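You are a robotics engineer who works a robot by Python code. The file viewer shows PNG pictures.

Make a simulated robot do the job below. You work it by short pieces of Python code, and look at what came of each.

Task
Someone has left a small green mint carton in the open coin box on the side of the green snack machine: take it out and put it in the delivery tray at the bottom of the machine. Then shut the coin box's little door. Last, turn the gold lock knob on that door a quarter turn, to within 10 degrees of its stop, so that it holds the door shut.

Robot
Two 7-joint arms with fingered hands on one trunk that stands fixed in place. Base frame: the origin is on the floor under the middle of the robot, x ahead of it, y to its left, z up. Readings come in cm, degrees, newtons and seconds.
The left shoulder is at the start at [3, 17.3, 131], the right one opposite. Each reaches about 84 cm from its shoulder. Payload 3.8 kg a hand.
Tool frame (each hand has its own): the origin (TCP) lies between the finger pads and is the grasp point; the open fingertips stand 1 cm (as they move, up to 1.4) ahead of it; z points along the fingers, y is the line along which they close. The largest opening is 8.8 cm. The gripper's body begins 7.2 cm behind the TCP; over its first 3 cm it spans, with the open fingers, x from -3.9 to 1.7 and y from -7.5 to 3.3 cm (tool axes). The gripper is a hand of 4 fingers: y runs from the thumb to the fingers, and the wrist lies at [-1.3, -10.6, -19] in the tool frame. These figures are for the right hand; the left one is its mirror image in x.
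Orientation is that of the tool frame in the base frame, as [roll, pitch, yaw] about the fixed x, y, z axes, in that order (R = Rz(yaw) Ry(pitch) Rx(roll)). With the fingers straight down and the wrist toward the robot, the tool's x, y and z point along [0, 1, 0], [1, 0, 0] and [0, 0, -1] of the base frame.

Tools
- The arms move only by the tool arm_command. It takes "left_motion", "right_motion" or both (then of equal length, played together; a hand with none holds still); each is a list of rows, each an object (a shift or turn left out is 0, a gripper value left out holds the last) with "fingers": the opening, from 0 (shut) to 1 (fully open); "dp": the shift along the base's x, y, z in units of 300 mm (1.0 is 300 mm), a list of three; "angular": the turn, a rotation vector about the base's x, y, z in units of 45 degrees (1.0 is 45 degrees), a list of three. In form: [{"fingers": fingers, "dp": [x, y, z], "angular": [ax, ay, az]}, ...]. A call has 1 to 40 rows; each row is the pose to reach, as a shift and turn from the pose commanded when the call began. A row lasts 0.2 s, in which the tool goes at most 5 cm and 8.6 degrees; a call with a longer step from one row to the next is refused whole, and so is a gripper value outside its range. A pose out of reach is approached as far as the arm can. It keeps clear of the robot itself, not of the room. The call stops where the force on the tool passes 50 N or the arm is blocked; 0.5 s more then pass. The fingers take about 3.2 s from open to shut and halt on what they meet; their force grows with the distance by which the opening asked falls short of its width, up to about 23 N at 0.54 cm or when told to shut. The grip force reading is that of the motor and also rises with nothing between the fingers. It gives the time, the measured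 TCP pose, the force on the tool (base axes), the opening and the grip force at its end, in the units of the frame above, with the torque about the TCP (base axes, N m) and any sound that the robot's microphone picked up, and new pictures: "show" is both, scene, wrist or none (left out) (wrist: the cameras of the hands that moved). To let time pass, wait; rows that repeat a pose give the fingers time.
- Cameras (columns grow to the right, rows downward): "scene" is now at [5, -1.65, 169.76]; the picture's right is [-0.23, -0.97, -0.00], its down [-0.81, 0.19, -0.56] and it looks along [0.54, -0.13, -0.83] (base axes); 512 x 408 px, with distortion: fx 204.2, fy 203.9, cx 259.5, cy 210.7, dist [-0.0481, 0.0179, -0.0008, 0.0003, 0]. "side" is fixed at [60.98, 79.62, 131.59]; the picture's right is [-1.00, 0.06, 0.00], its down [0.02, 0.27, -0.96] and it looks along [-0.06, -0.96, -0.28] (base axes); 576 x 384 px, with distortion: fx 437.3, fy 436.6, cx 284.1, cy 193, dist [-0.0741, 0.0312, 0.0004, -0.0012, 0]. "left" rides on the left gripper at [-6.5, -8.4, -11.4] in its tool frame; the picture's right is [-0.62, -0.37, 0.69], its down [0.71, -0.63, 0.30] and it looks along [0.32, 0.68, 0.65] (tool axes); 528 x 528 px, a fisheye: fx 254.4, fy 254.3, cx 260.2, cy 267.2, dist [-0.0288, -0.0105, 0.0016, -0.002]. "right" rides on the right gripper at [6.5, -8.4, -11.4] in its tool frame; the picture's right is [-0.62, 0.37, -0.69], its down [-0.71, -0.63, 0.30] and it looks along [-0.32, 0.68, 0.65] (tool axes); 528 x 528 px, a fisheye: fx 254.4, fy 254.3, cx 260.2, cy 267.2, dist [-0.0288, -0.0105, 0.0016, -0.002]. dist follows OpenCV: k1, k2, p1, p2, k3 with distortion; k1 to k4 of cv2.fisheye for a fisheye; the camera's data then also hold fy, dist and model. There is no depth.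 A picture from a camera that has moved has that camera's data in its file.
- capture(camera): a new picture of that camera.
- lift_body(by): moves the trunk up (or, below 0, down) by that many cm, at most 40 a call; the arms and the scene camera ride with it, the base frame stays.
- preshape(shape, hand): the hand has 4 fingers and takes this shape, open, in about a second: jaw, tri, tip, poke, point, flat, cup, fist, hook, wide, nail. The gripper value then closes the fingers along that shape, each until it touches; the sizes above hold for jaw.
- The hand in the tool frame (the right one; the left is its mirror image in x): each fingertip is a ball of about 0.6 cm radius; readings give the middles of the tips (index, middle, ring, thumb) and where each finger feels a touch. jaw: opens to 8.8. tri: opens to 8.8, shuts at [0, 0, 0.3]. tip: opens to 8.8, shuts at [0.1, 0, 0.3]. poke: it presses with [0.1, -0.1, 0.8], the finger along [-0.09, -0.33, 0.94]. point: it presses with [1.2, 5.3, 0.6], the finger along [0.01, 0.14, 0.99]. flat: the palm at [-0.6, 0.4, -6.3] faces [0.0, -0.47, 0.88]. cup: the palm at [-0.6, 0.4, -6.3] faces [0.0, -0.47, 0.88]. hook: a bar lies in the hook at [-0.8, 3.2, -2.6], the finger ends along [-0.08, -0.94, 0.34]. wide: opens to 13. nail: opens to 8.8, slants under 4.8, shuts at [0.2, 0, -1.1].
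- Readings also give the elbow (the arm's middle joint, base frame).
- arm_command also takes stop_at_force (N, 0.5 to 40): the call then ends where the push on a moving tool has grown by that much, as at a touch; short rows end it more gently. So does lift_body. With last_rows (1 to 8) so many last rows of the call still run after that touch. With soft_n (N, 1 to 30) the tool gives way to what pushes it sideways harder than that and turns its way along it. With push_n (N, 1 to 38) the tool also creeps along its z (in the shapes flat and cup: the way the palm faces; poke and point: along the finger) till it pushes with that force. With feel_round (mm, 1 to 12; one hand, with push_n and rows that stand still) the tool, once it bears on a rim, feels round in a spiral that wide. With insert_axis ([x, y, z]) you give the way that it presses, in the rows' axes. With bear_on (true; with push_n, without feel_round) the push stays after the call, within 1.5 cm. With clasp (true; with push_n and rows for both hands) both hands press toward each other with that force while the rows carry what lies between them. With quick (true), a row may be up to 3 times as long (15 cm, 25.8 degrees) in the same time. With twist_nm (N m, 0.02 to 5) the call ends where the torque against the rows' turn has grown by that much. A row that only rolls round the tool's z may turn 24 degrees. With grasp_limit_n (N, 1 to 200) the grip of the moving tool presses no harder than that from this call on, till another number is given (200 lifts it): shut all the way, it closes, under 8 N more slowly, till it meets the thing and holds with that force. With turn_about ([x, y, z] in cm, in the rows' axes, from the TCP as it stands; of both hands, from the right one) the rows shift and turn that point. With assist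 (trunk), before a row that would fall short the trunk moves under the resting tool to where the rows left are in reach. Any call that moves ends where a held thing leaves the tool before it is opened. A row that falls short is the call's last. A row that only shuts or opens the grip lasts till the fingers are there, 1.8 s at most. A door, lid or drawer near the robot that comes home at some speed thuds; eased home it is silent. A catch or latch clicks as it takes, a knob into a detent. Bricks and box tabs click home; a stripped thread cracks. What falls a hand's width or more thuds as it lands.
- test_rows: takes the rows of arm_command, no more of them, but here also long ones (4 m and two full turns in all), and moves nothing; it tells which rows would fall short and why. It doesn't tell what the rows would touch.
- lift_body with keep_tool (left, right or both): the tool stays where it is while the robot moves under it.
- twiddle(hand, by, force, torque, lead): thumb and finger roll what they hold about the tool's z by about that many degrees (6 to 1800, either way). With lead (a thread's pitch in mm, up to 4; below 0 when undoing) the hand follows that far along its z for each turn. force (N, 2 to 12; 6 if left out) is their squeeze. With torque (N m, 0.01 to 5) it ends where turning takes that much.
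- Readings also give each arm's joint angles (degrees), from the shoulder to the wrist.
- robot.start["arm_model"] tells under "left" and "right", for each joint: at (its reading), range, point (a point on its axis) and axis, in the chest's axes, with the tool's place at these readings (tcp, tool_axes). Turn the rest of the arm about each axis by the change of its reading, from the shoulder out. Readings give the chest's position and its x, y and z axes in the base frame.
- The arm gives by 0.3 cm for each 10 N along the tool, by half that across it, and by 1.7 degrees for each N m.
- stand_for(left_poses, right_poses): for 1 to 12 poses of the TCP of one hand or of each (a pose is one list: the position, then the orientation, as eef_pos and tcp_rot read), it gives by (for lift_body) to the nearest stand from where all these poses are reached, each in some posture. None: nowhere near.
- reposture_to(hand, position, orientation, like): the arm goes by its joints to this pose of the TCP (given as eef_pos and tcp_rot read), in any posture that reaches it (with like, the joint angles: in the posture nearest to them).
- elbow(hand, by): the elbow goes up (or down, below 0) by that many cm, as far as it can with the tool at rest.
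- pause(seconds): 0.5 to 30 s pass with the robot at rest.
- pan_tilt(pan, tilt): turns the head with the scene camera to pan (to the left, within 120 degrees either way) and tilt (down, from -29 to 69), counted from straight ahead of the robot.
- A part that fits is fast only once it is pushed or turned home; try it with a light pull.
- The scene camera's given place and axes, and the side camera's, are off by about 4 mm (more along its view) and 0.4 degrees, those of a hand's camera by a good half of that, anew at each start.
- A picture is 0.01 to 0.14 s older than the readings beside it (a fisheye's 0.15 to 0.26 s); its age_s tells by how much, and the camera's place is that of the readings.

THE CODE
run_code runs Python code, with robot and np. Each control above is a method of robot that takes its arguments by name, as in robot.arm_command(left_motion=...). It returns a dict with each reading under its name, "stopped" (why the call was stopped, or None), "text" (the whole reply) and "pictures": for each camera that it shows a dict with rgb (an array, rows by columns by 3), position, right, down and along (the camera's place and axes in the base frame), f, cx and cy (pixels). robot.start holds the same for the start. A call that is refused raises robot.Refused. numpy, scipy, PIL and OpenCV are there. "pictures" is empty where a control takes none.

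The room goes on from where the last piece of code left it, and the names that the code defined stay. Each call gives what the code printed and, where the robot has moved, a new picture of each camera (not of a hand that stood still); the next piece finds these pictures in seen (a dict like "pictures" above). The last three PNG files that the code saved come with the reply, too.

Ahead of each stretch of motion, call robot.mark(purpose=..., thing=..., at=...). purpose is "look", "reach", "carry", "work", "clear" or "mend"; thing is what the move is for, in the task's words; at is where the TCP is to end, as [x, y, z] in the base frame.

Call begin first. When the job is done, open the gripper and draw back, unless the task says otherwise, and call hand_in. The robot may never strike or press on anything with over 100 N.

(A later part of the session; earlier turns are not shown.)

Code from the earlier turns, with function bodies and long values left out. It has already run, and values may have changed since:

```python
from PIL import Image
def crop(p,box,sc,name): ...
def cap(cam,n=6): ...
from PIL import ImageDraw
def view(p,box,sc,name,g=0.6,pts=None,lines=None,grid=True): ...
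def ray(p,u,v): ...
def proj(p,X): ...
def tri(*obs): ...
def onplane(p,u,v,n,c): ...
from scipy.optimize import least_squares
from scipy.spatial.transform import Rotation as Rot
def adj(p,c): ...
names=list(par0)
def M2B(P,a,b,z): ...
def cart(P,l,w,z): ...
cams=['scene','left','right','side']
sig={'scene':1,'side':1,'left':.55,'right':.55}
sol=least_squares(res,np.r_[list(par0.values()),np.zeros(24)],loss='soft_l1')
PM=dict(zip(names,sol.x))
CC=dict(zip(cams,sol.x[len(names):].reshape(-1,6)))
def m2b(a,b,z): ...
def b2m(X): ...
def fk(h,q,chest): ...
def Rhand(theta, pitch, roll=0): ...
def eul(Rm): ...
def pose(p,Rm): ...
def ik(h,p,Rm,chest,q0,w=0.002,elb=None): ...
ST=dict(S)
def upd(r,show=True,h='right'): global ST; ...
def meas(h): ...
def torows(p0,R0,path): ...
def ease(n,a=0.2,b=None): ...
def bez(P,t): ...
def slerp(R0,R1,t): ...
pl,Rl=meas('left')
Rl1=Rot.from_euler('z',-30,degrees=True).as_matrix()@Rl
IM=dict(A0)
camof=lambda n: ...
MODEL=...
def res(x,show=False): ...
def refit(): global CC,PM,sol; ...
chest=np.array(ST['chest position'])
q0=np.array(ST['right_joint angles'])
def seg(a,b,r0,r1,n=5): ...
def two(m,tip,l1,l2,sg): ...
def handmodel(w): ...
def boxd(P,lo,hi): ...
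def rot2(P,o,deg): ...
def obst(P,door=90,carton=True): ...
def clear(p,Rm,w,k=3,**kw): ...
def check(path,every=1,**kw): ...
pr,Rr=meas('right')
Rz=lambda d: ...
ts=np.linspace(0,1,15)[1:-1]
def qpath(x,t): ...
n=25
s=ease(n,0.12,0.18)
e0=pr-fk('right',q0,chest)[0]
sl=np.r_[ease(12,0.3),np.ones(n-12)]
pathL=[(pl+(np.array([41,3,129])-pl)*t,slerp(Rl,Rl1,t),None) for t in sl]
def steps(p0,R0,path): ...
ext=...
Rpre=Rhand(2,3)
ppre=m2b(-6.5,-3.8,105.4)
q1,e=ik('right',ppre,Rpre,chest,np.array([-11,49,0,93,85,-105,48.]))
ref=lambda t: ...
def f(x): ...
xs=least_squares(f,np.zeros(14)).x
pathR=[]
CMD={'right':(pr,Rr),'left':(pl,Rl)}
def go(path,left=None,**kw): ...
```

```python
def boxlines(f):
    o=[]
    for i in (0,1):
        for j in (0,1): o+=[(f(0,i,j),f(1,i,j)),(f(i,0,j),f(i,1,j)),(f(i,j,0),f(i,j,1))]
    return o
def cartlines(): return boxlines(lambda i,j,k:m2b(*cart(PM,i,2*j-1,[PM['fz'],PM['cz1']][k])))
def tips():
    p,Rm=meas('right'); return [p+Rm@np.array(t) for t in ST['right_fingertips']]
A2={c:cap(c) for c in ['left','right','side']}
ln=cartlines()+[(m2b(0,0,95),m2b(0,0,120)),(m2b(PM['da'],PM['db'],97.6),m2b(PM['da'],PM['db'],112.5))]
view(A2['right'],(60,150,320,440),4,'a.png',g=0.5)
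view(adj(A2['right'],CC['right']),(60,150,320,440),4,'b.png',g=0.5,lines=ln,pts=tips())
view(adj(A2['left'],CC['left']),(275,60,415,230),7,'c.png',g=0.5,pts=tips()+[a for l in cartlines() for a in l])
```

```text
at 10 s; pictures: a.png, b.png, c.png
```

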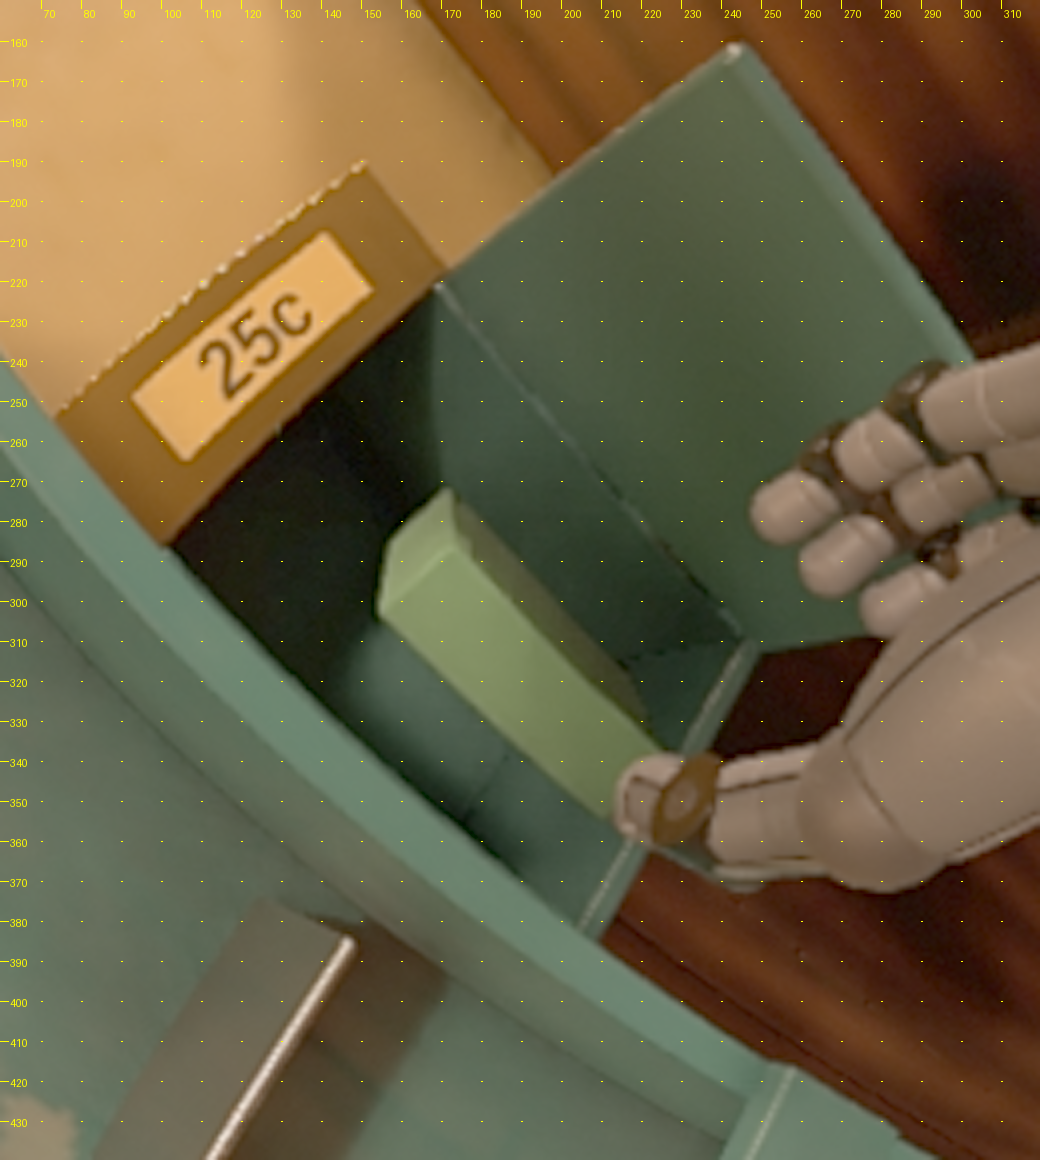

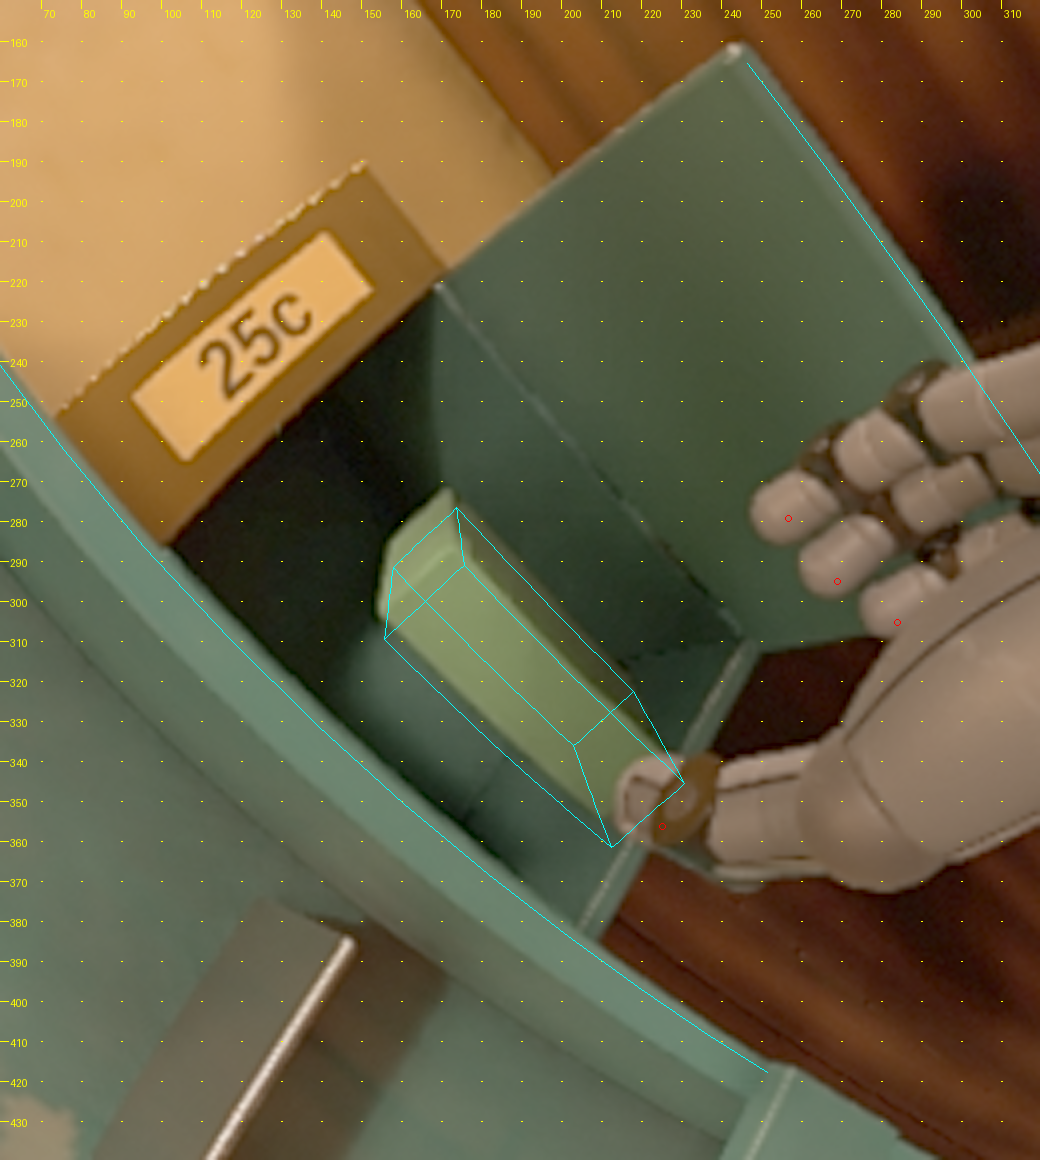

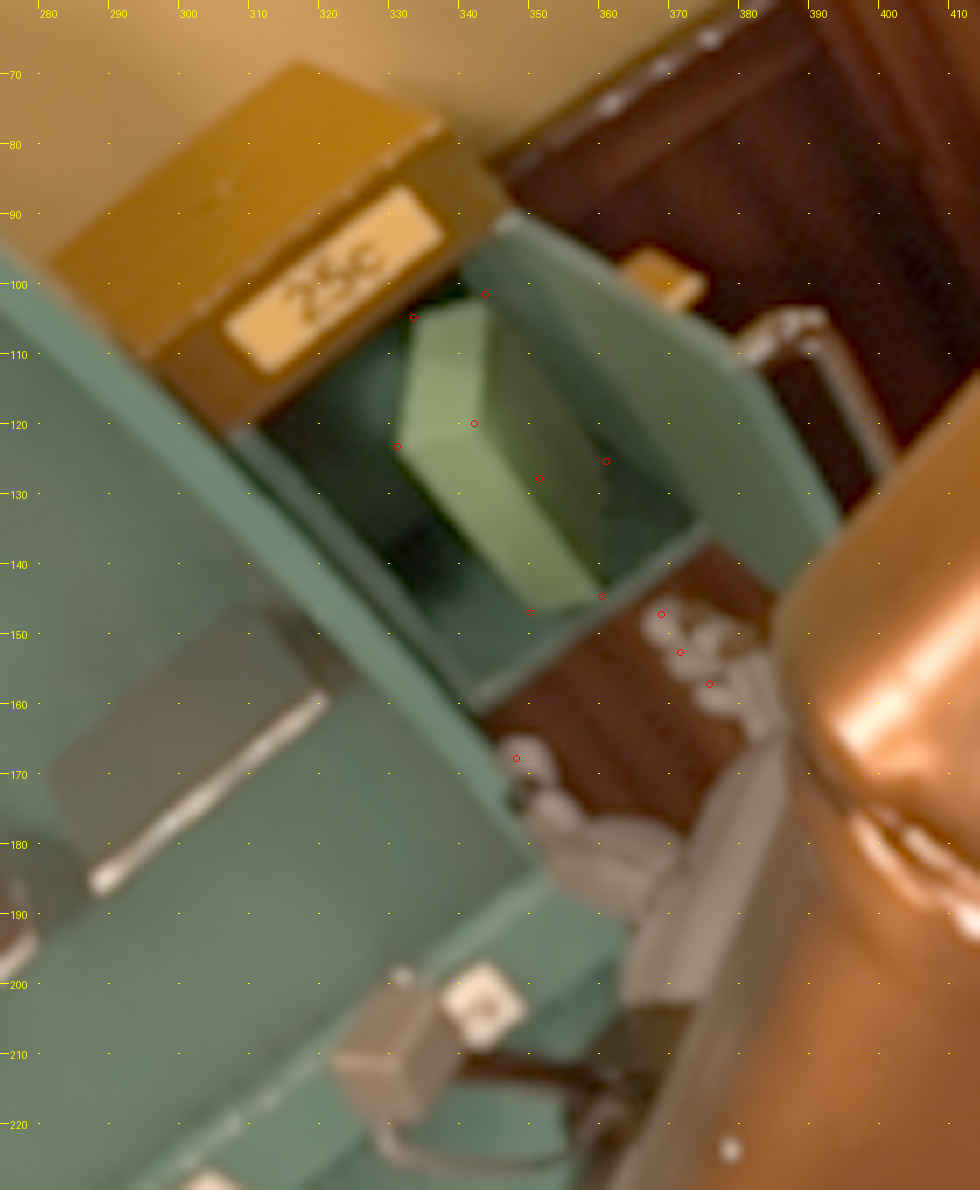

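```python
IM['right2']=A2['right']; IM['left2']=A2['left']
for k,v in dict(wr=-11.9,wl=-1.1,bk=14.9).items(): names.append(k); PM[k]=v
MODEL+=[
(lambda P:(P['ga'],P['gb1'],P['gz1']),[('right2',151,189.5),('left2',337.7,76.7)]),
(lambda P:(P['ga'],P['gb0'],P['gz1']),[('left2',295,110.5)]),
(lambda P:(P['ga1'],P['gb1'],P['gz1']),[('left2',317,67.7)]),
(lambda P:(P['ga'],P['qb0'],P['qz1']),[('right2',92,249),('left2',306,106)]),
(lambda P:(P['ga'],P['qb1'],P['qz1']),[('right2',141,207),('left2',332,85.7)]),
(lambda P:(P['ga'],P['qb1'],P['qz0']),[('right2',153.3,222),('left2',338.3,93.3)]),
(lambda P:(P['ga'],P['qb0'],P['qz0']),[('right2',106,265.7),('left2',312.7,113.3)]),
(lambda P:cart(P,0,1,P['cz1']),[('right2',153.7,303),('left2',330.8,123)]),
(lambda P:cart(P,0,-1,P['cz1']),[('right2',174,284.7),('left2',342.3,120.3)]),
(lambda P:cart(P,1,-1,P['cz1']),[('right2',172,271),('left2',344.3,102)]),
(lambda P:cart(P,1,1,P['cz1']),[('right2',156.3,285.3),('left2',333.7,105)]),
(lambda P:cart(P,0,-1,P['fz']),[('left2',361,144.7)]),
(lambda P:cart(P,0,1,P['fz']),[('left2',350.3,147)]),
(lambda P:(P['da'],P['db'],P['dz1']),[('right2',244.5,160.5),('left2',380,111)]),
(lambda P:(P['ga'],P['wr'],P['fz']),[('right2',245.5,310.3)]),
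(lambda P:(P['ga'],P['wl'],P['fz']),[('left2',343.7,158)]),
(lambda P:(P['ma'],0,P['rz1']),[('right2',258,416.5)]),
(lambda P:(0,0,P['rz1']),[('right2',250.5,414)]),
(lambda P:(P['la'],0,P['lz']),[('right2',368,460)]),
(lambda P:(0,0,P['tz']),[('right2',330,457)]),
]
T2=tips()
KNOWN=[('right2',T2[0],255.5,277.5),('right2',T2[1],267.3,291),('right2',T2[2],282,301),('right2',T2[3],223.5,349.3),
       ('left2',T2[0],369,148),('left2',T2[3],349,167.7)]
extra=[n for n in IM if n!='side']
def res(x,show=False):
    P=dict(zip(names,x)); C=x[len(names):len(names)+24].reshape(-1,6); E=dict(zip(extra,x[len(names)+24:].reshape(-1,6))); r=[]
    pc={n:adj(IM[n],C[cams.index(camof(n))]+E.get(n,0)) for n in IM}
    for f,obs in MODEL:
        Xw=M2B(P,*f(P)); e=[proj(pc[c],Xw)-[u,v] for c,u,v in obs]
        if show and np.abs(e).max()>1.2: print(np.round(f(P),1),[o[0] for o in obs],np.round(e,1).tolist())
        r+=list(np.ravel(e)/0.6)
    for c,Xw,u,v in KNOWN:
        pp=adj(IM[c],C[cams.index(camof(c))]) if camof(c)=='right' else pc[c]
        e=proj(pp,Xw)-[u,v]; r+=list(e/1.0)
        if show: print('tip',c,e.round(1))
    for i,c in enumerate(cams): r+=list(C[i]/(0.35*sig[c]))
    for n in extra: r+=list(E[n]/0.09)
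    return np.array(r)
def refit():
    global sol,PM,CC,EE
    sol=least_squares(res,np.r_[[PM[k] for k in names],np.ravel([CC[c] for c in cams]),np.zeros(6*len(extra))],loss='soft_l1',max_nfev=25)
    PM=dict(zip(names,sol.x)); CC=dict(zip(cams,sol.x[len(names):len(names)+24].reshape(-1,6))); EE=dict(zip(extra,sol.x[len(names)+24:].reshape(-1,6)))
    res(sol.x,True); print({k:round(float(v),2) for k,v in PM.items()}); print({k:v.round(2) for k,v in CC.items()}); print({k:v.round(2) for k,v in EE.items()})
refit()
print('corners',[np.round(cart(PM,i,j,0)[:2],2).tolist() for i in (0,1) for j in (1,-1)],'tcp',b2m(ST['right_eef_pos']))
def handview(p,box,sc,name,g=0.5):
    view(p,box,sc,name,g=g); im=Image.open(name); d=ImageDraw.Draw(im); pp,Rm=meas('right')
    for nm,sp in handmodel(ST['right_grip_width']+0.2).items():
        for c,r in sp:
            Xw=pp+Rm@c; u,v=proj(p,Xw); rr=r/np.linalg.norm(Xw-p['position'])*p['f']*sc
            U,V=(u-box[0]+.5)*sc,(v-box[1]+.5)*sc; d.ellipse([U-rr,V-rr,U+rr,V+rr],outline='cyan')
    im.save(name)
handview(adj(A2['left'],CC['left']+EE['left2']),(310,130,410,240),9,'a.png')
handview(adj(A2['right'],CC['right']),(200,210,528,500),3,'b.png')
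view(adj(A2['side'],CC['side']),(260,135,370,230),9,'c.png',pts=tips())
```

```text
[ 4.6 -1.  98.5] ['scene', 'left', 'right'] [[-1.2, -0.6], [-0.7, -0.2], [0.2, -0.5]]
[  4.6 -12.2  98.5] ['side'] [[1.4, -0.4]]
[-1.1  4.8 90.4] ['left', 'right', 'side', 'scene'] [[0.3, -1.2], [0.7, 1.4], [-0.9, 0.4], [0.0, -0.5]]
[ 0.  54.3 75.8] ['side', 'left', 'right'] [[-0.1, -0.1], [0.5, 1.2], [0.0, -0.1]]
[-1.1  0.  89.7] ['side', 'right'] [[0.3, -0.3], [-1.8, 0.2]]
[-7.1  0.  77.8] ['right1', 'scene1'] [[0.3, -4.5], [-0.6, -0.2]]
[ 0.   0.  75.8] ['right1', 'scene1'] [[-0.9, 0.2], [-1.6, 0.1]]
[ 0.   0.  75.8] ['right2'] [[-1.6, -0.0]]
tip right2 [-0.5 -2.1]
tip right2 [0.  0.3]
tip right2 [0.2 0.6]
tip right2 [0.  1.7]
tip left2 [-0.2  0.6]
tip left2 [-0.7  1.4]
{'psi': -44.85, 'ox': 61.46, 'oy': -28.99, 'ga': 4.6, 'gb0': -0.66, 'gb1': -12.5, 'gz1': 116.71, 'gz0': 112.8, 'ga1': 15.37, 'fz': 98.53, 'da': -7.48, 'db': -12.13, 'dz1': 112.63, 'dz0': 97.77, 'ca': 5.44, 'cb': -5.79, 'cpsi': -35.79, 'cw': 2.92, 'cl': 7.13, 'cz1': 107.47, 'W': 54.32, 'H': 136.4, 'D': 23.29, 'la': -7.14, 'lz': 77.8, 'tz': 75.78, 'ma': -1.06, 'mb0': 10.98, 'mb1': 4.76, 'mz1': 93.66, 'mz0': 90.41, 'qb0': -2.9, 'qb1': -10.1, 'qz1': 115.76, 'qz0': 113.61, 'rz1': 94.8, 'rz0': 89.72, 'wr': -11.62, 'wl': -1.4, 'bk': 14.42}
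{'scene': array([ 0.25, -0.05, -0.32, -0.35,  0.04,  0.16]), 'left': array([ 0.02, -0.04, -0.06, -0.26,  0.18, -0.09]), 'right': array([ 0.06,  0.28, -0.67,  0.1 ,  0.12, -0.03]), 'side': array([-0.41,  0.13,  0.  , -0.04,  0.  , -0.13])}
{'scene': array([ 0.04,  0.01, -0.01, -0.02,  0.03,  0.01]), 'left': array([ 0.02,  0.  , -0.02, -0.04,  0.04, -0.03]), 'right': array([-0.03, -0.08, -0.03,  0.05,  0.  ,  0.03]), 'scene1': array([-0.02, -0.01, -0.  , -0.  , -0.03,  0.  ]), 'right1': array([ 0.01, -0.05,  0.  ,  0.03,  0.01,  0.01]), 'right2': array([ 0.06,  0.05,  0.04, -0.03,  0.02, -0.05]), 'left2': array([-0.01, -0.01,  0.  ,  0.  , -0.01,  0.01])}
corners [[6.29, -4.61], [4.58, -6.98], [12.08, -8.78], [10.37, -11.15]] tcp [ -6.81332752  -3.46257339 105.47      ]
at 10 s; pictures: a.png, b.png, c.png
```

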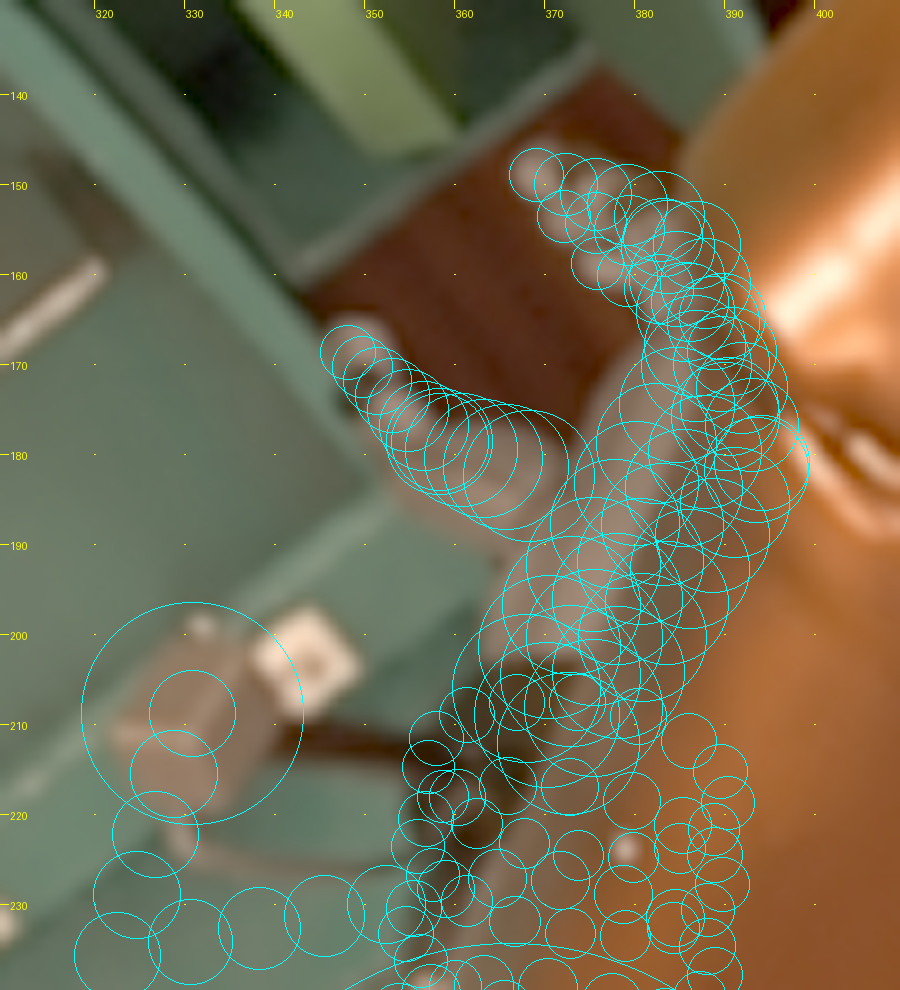

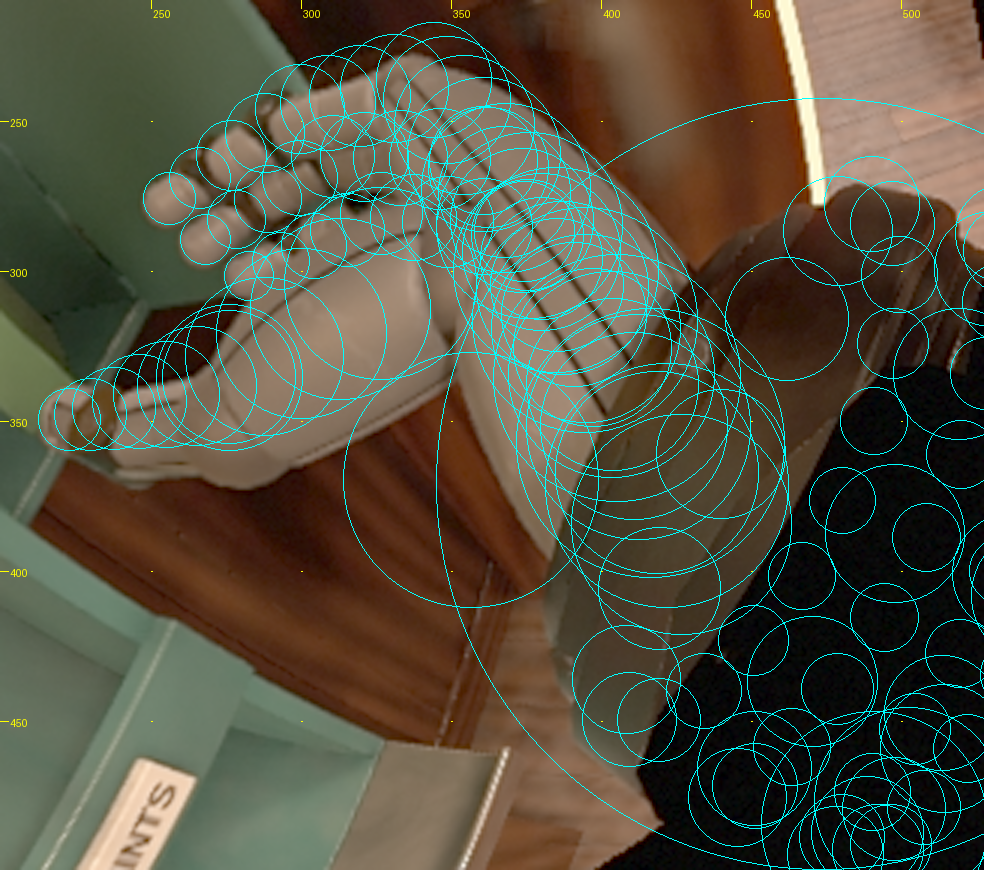

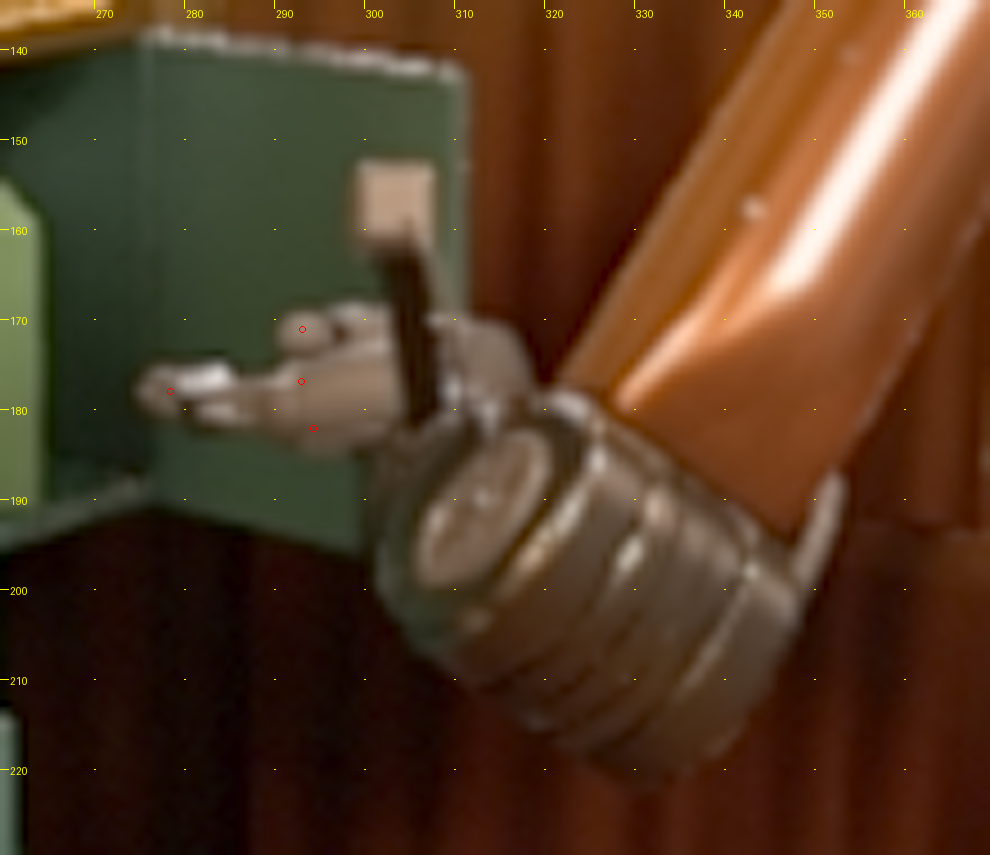

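```python
def handmodel(w):
    y=w/2+0.68; H={}
    for nm,mx,tx,tz,l1,l2 in (('index',0.6,0.5,0.35,4.03,3.8),('middle',-1.0,-0.9,0.35,4.58,3.63),('ring',-2.95,-2.3,0.05,4.0,3.6)):
        m=[mx,2.4,-7]; tip=[tx,y,tz]; pip=two(m,tip,l1,l2,1)
        H[nm]=seg(m,pip,0.95,0.9)+seg(pip,tip,0.9,0.6)
    mc=[0.0,-2.7-0.2*y,-3.8]
    H['thumb']=seg([0.3,-1.9,-6.6],mc,1.3,1.0)+seg(mc,[0,-y,0.25],0.75,0.6,7)
    H['palm']=sum([seg([x,2.2,-7.1],[x*0.6-0.5,-4.6,-10.1],1.1,1.4,9) for x in (0.6,-1,-2.8)],[])
    c0=np.array([-1.3,-4.6,-11.3]); ax=np.array([0,-0.602,-0.798]); e1=np.array([1.,0,0]); e2=np.cross(ax,e1)
    H['cuff']=[(c0+ax*s+2.9*(np.cos(t)*e1+np.sin(t)*e2),0.5) for s in (0.5,2.2,4,6) for t in np.linspace(0,2*np.pi,16,endpoint=False)]
    H['wrist']=[(np.array([-1.3,-10.6,-19]),5.5)]
    H['cam']=[(np.array([6.9,-9.2,-12.2]),1.8)]
    return H
pg=m2b(6.7,-6.75,105.5); Rg=Rhand(-12,3)
p1=pg-Rg[:,2]*3.5
p0,R0=CMD['right']
s=ease(9,0.25,0.4)
path=[(bez([p0,p1-Rg[:,2]*4,p1],t),slerp(R0,Rg,t),None) for t in s]
check(path+[(pg,Rg,None)]); print(clear(pg,Rg,4.55,9))
tr=robot.test_rows(right_motion=torows(p0,R0,path+[(pg,Rg,None)]))['text']; print(tr)
if tr.startswith('every'): r=go(path)
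```

```text
1 [ -6.1  -3.8 105.4] [ -16.   49.   -5.   98.   85. -102.   51.] 0.0 [(2.78, 'middle', 'door'), (3.36, 'index', 'door')]
2 [ -4.9  -4.1 105.5] [ -15.   50.   -6.   95.   85. -102.   49.] 0.0 [(2.29, 'middle', 'door'), (2.82, 'index', 'door')]
3 [ -3.1  -4.6 105.6] [ -14.   51.   -7.   91.   85. -102.   47.] 0.0 [(1.98, 'middle', 'door'), (2.46, 'ring', 'door')]
4 [ -1.4  -5.  105.7] [ -12.   53.   -7.   86.   85. -101.   44.] 0.0 [(1.63, 'thumb', 'machine'), (1.73, 'middle', 'door')]
5 [  0.2  -5.3 105.7] [ -11.   54.   -8.   81.   85. -101.   42.] 0.0 [(1.52, 'middle', 'door'), (1.57, 'thumb', 'machine')]
6 [  1.6  -5.7 105.7] [  -9.   56.   -8.   76.   86. -101.   39.] 0.0 [(1.36, 'middle', 'door'), (1.43, 'thumb', 'machine')]
7 [  2.6  -5.9 105.7] [  -9.   58.   -9.   72.   86. -102.   37.] 0.0 [(1.01, 'thumb', 'machine'), (1.26, 'middle', 'door')]
8 [  3.1  -6.  105.7] [  -8.   59.   -9.   70.   86. -102.   36.] 0.0 [(0.99, 'thumb', 'machine'), (1.22, 'middle', 'door')]
9 [  3.3  -6.  105.7] [  -8.   59.   -9.   69.   86. -102.   35.] 0.0 [(1.02, 'thumb', 'machine'), (1.2, 'middle', 'door')]
10 [  6.7  -6.8 105.5] [ -5.  62. -10.  61.  85. -98.  31.] 0.0 [(0.44, 'thumb', 'carton'), (0.53, 'index', 'carton')]
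[(0.44, 'thumb', 'carton'), (0.53, 'index', 'carton'), (0.54, 'middle', 'door'), (0.56, 'middle', 'carton'), (0.71, 'ring', 'carton'), (0.82, 'palm', 'machine'), (0.84, 'thumb', 'boxL'), (0.97, 'middle', 'boxR'), (1.09, 'cuff', 'machine')]
every row is in reach
right fingertips at the last pose, as now bent (base frame): [[59.2, -40.4, 106.0], [59.1, -40.2, 104.7], [58.8, -40.0, 103.3], [64.0, -37.0, 105.5]]
time: 11.9
right_eef_pos: [59.42, -35.65, 105.59]
right_tcp_rot: [-179.2, -86.7, -57.7]
right_wrist_force: [-0.8, -0.3, -0.4]
right_torque: [-0.01, -0.01, 0.03]
right_grip_width: 4.55
right_grasp_force: 0.1
right_shape: jaw
right_fingertips: [[0.54, 2.99, 0.37], [-0.94, 2.84, 0.35], [-2.32, 3.0, 0.07], [-0.12, -3.01, 0.27]]
right_joint angles: [-8.1, 58.8, -8.9, 69.6, 86.6, -101.7, 35.6]
right_elbow: [32.34, -18.87, 120.09]
right joints allow a turn about the tool's z of: [130.0, -360.0]
chest position: [0.02, 0.04, 106.11]
stopped: None | machine frame TCP [  3.25  -6.16 105.59]
off aim [-0.12 -0.08 -0.09] [-0.1 -0.3  0. ]
at 12 s; pictures: scene, right, side
```

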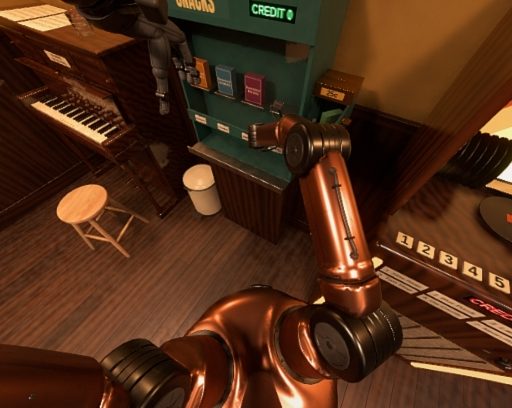

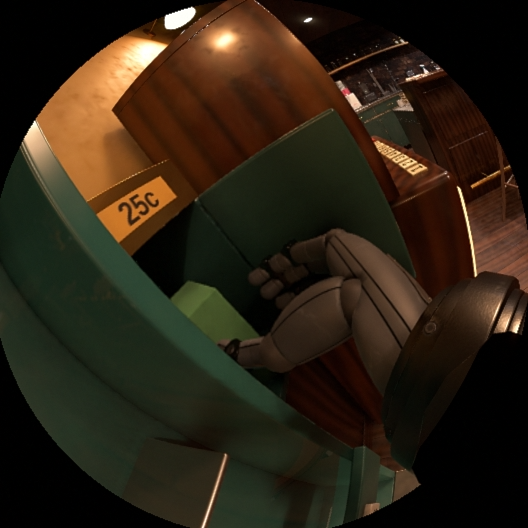

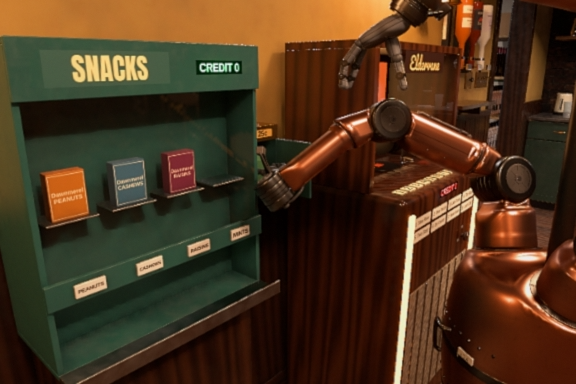

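```python
A3={c:cap(c) for c in ['left','right']}
Lc=lambda p:adj(p,CC['left']+EE['left2'])
fin=[pg+Rg@np.array(t) for t in ST['right_fingertips']]
sec=[m2b(*cart(PM,i,j,105.5)) for i,j in ((0,1),(0,-1),(1,-1),(1,1))]
view(Lc(A3['left']),(295,80,405,215),8,'a.png',g=0.5,pts=tips()+fin,lines=[(sec[i],sec[(i+1)%4]) for i in range(4)])
view(adj(A3['right'],CC['right']),(80,140,400,440),3,'b.png',g=0.5,lines=cartlines()+[(m2b(0,0,95),m2b(0,0,120))],pts=tips()+fin)
```

```text
at 12 s; pictures: a.png, b.png
```

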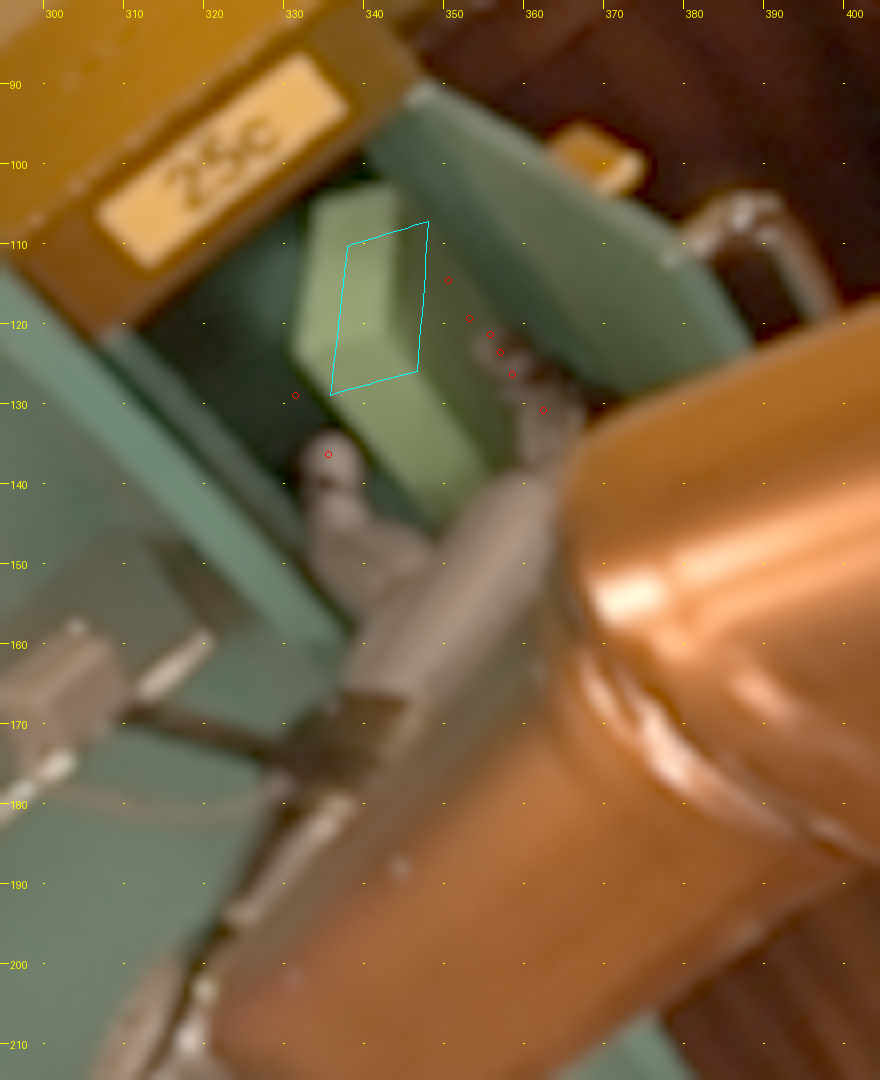

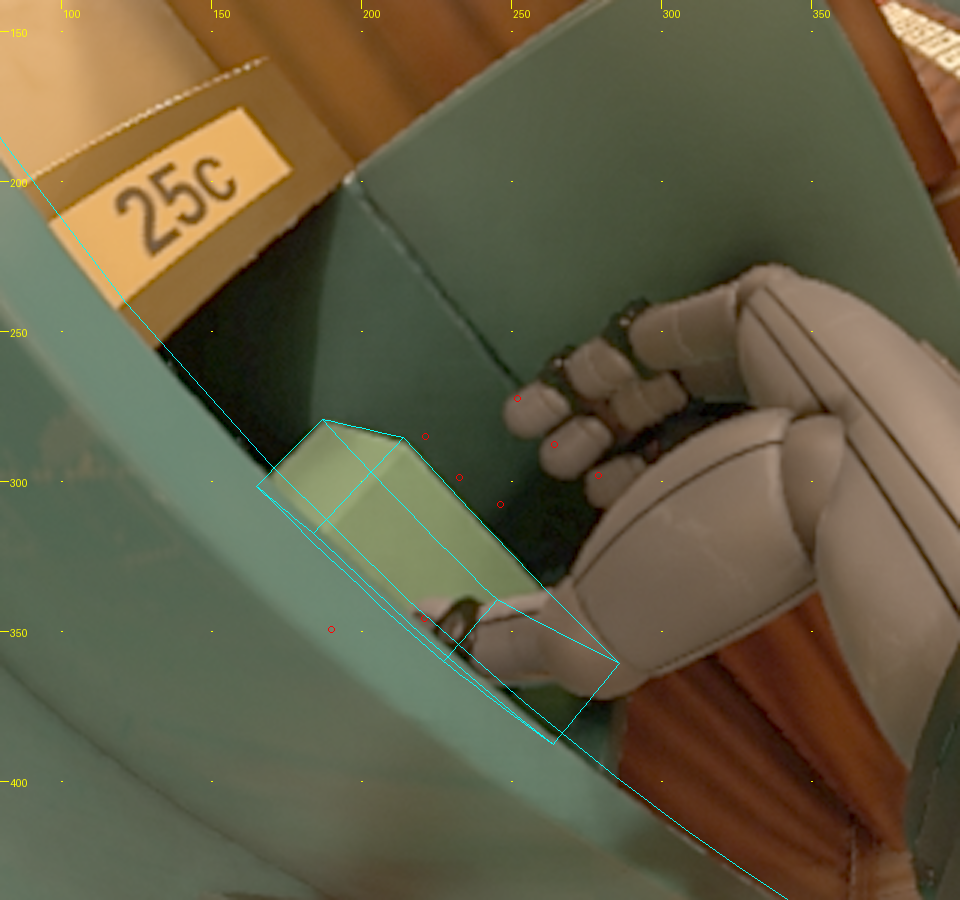

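```python
pg=m2b(6.85,-6.7,105.5)
p0,R0=CMD['right']
r=go([(p0+(pg-p0)*t,Rg,None) for t in ease(8,0.15,0.35)],stop_at_force=4)
A4={c:cap(c) for c in ['left','scene']}
view(Lc(A4['left']),(285,80,395,205),8,'a.png',g=0.5,pts=tips(),lines=[(sec[i],sec[(i+1)%4]) for i in range(4)])
view(A4['scene'],(260,60,375,150),8,'b.png',g=0.55)
```

```text
time: 13.9
right_eef_pos: [61.67, -38.57, 105.62]
right_tcp_rot: [-177.4, -86.8, -59.5]
right_wrist_force: [0.6, -0.1, 1.4]
right_torque: [0.0, 0.01, 0.0]
right_grip_width: 4.55
right_grasp_force: 0.0
right_shape: jaw
right_fingertips: [[0.54, 2.99, 0.37], [-0.94, 2.84, 0.35], [-2.32, 3.0, 0.07], [-0.12, -3.01, 0.27]]
right_joint angles: [-5.1, 61.9, -9.8, 61.0, 84.9, -98.3, 30.7]
right_elbow: [33.01, -19.33, 118.08]
right joints allow a turn about the tool's z of: [140.0, -360.0]
chest position: [0.02, 0.04, 106.11]
stopped: None | machine frame TCP [  6.9   -6.65 105.62]
off aim [0.08 0.   0.12] [-0.  -0.2  0.1]
at 14 s; pictures: scene, right, side, a.png, b.png
```

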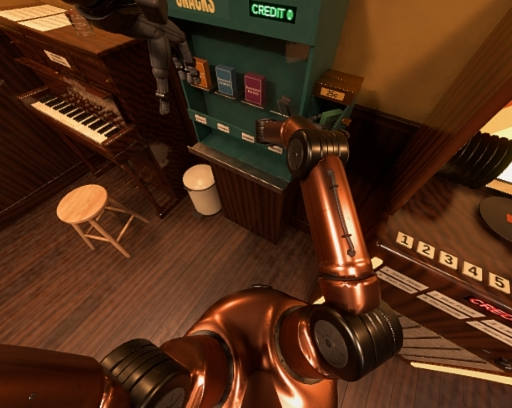

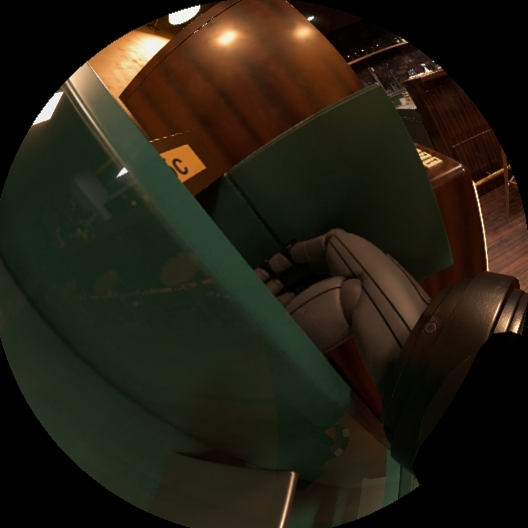

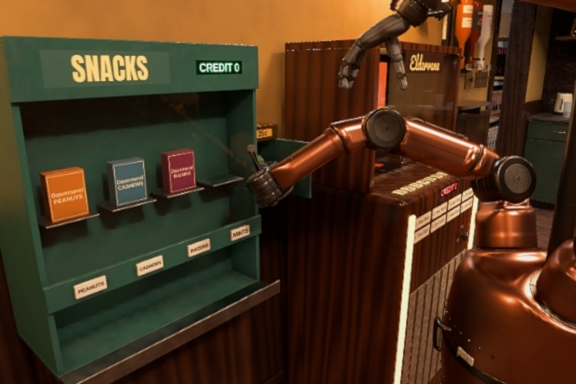

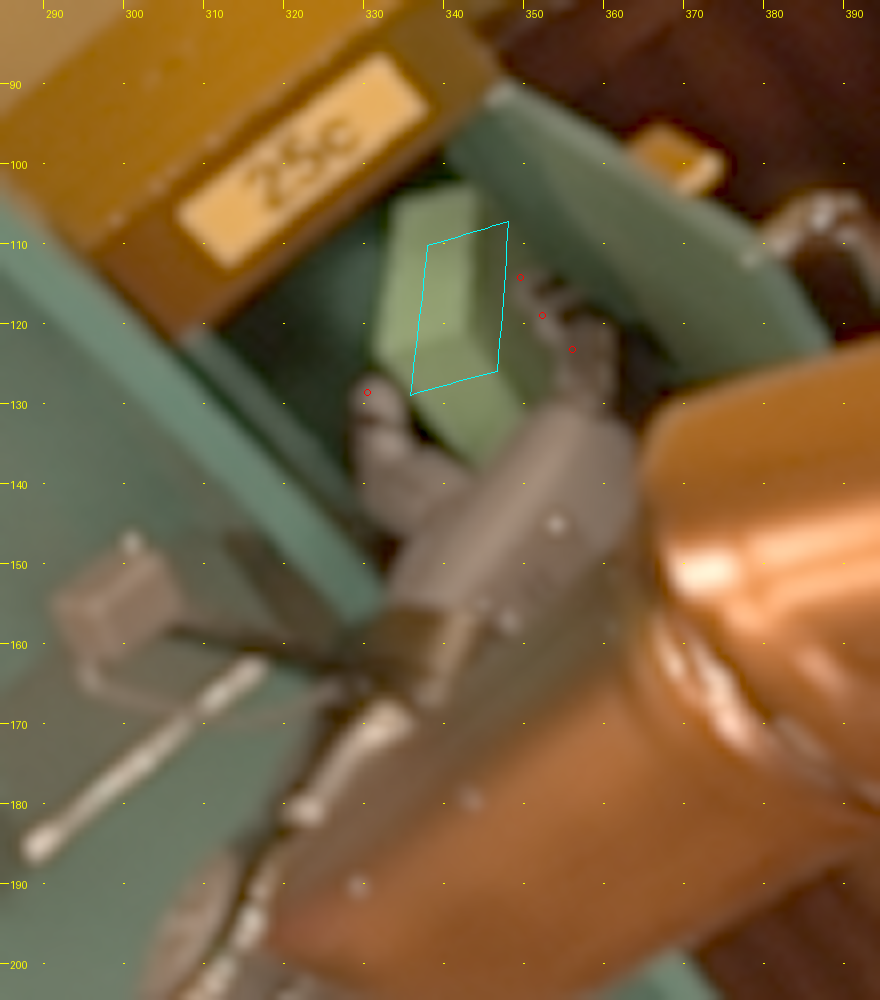

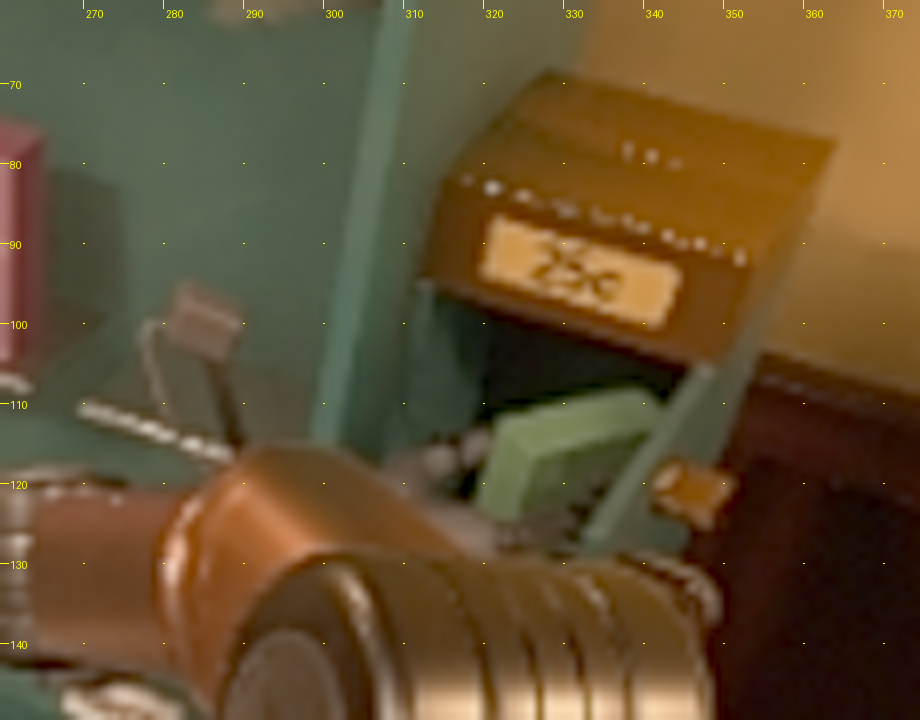

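```python
r=go([(pg,Rg,0.0)],grasp_limit_n=10)
A4={c:cap(c) for c in ['left','scene']}
view(Lc(A4['left']),(285,80,395,205),8,'a.png',g=0.5,pts=tips(),lines=[(sec[i],sec[(i+1)%4]) for i in range(4)])
view(A4['scene'],(260,60,375,150),8,'b.png',g=0.55)
```

```text
time: 15.6
right_eef_pos: [61.65, -38.55, 105.61]
right_tcp_rot: [-179.1, -86.8, -57.7]
right_wrist_force: [0.3, 0.0, 0.0]
right_mean force: [0.01, -0.11, 0.18]
right_torque: [-0.03, 0.04, -0.01]
right_grip_width: 2.4
right_grasp_force: 10.3
right_shape: jaw
right_fingertips: [[0.58, 1.68, 0.44], [-0.84, 1.71, 0.35], [-2.31, 1.57, 0.02], [0.13, -1.96, 0.2]]
right_touch: [[0.52, 1.4, 0.46], [-0.81, 1.37, 0.51], [-2.32, 1.16, 0.21], [0.03, -1.49, 0.06]]
right_joint angles: [-5.1, 61.9, -9.8, 61.0, 84.9, -98.3, 30.7]
right_elbow: [33.01, -19.33, 118.08]
right joints allow a turn about the tool's z of: [140.0, -360.0]
chest position: [0.01, 0.04, 106.11]
stopped: None | machine frame TCP [  6.87  -6.65 105.61]
off aim [0.06 0.02 0.11] [ 0.  -0.2  0. ]
at 16 s; pictures: scene, right, side, a.png, b.png
```

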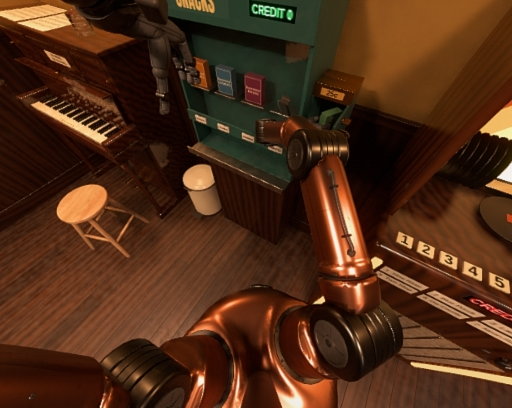

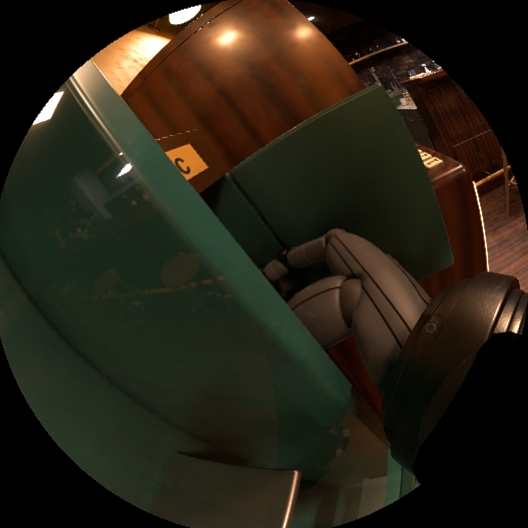

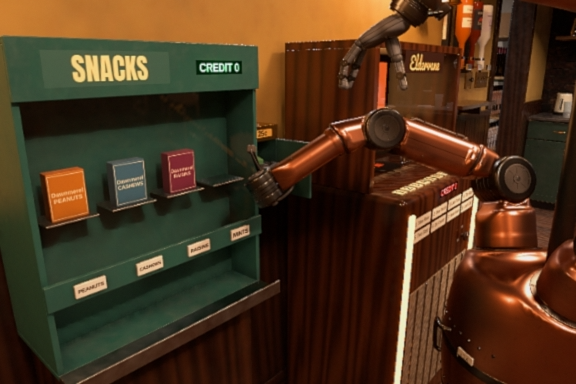

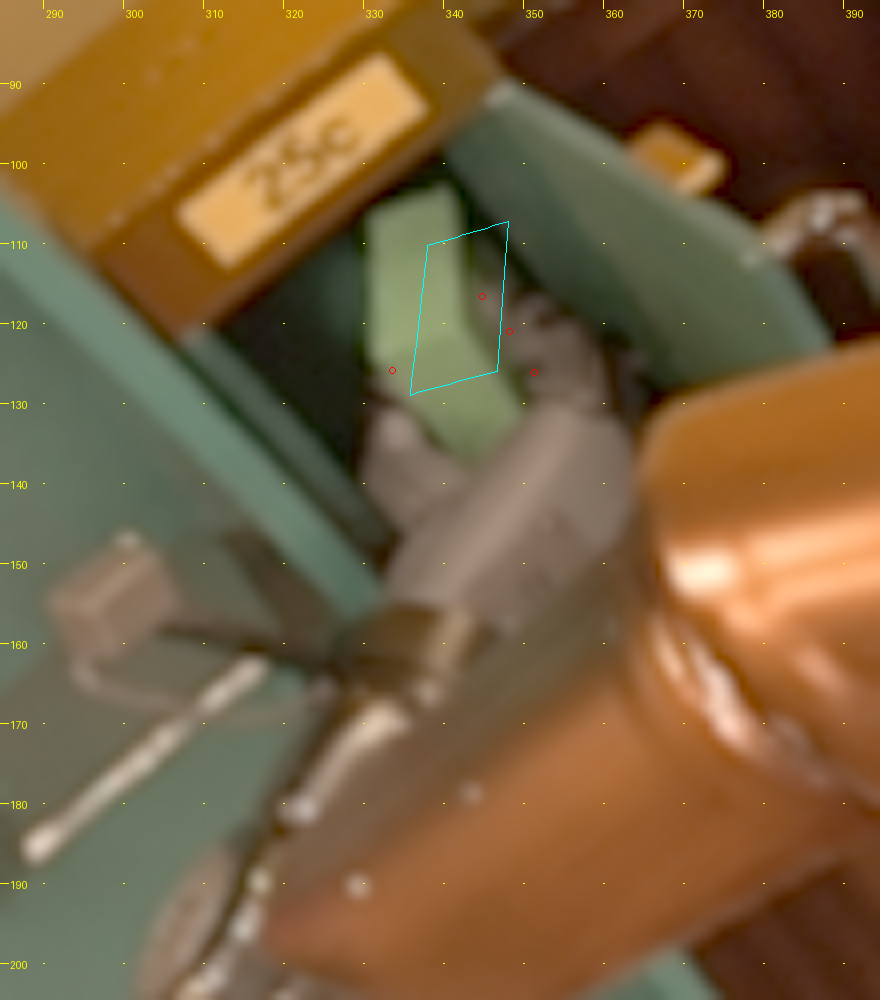

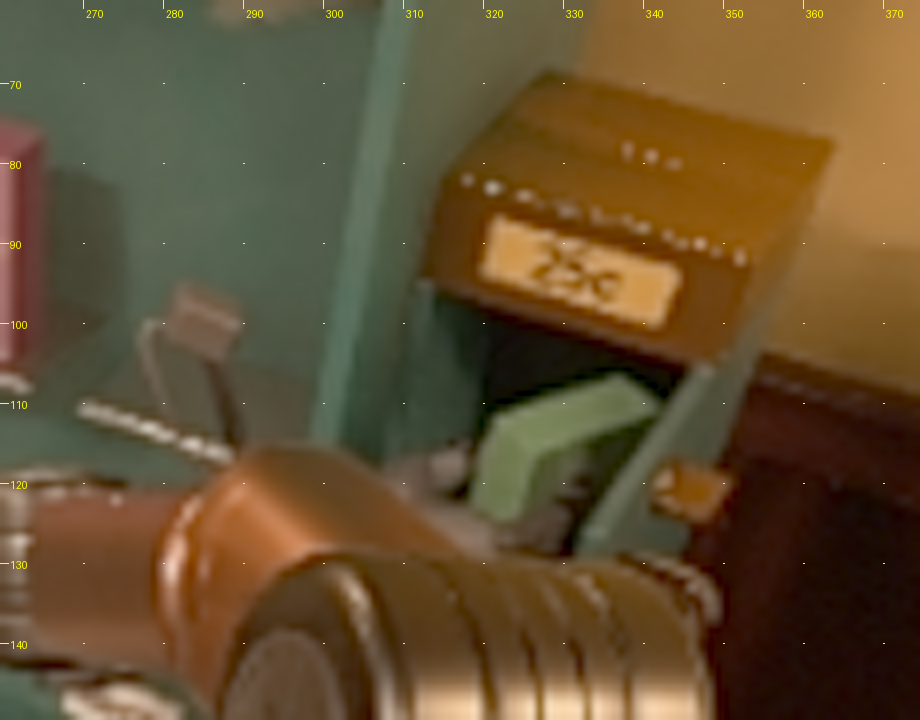

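```python
robot.mark(purpose='carry',thing='small green mint carton',at=m2b(-2,13,82.8).round(1).tolist())
pa=m2b(4.6,-6.2,106.7)
r=go([(bez([pg,m2b(6.7,-6.7,106.6),pa],t),slerp(Rg,Rhand(-10,3),t),None) for t in ease(5,0.3)])
A4={c:cap(c) for c in ['left','scene']}
view(Lc(A4['left']),(285,80,395,205),8,'a.png',g=0.5,pts=tips())
```

```text
time: 17.1
right_eef_pos: [60.33, -36.63, 106.66]
right_tcp_rot: [-174.2, -86.9, -60.9]
right_wrist_force: [-0.7, -0.5, 0.0]
right_torque: [0.03, 0.01, 0.01]
right_grip_width: 2.41
right_grasp_force: 9.6
right_shape: jaw
right_fingertips: [[0.58, 1.68, 0.44], [-0.84, 1.71, 0.35], [-2.31, 1.57, 0.02], [0.13, -1.96, 0.2]]
right_touch: [[0.58, 1.33, 0.49], [-0.87, 1.25, 0.53], [-2.25, 1.22, 0.18], [-0.02, -1.7, 0.16]]
right_joint angles: [-7.7, 57.5, -9.2, 69.2, 84.8, -99.4, 34.0]
right_elbow: [31.82, -19.43, 120.82]
right joints allow a turn about the tool's z of: [140.0, -360.0]
chest position: [0.02, 0.03, 106.11]
stopped: None | machine frame TCP [  4.59  -6.22 106.66]
off aim [-0.02 -0.   -0.04] [-0.2 -0.1  0.3]
at 17 s; pictures: scene, right, side, a.png
```

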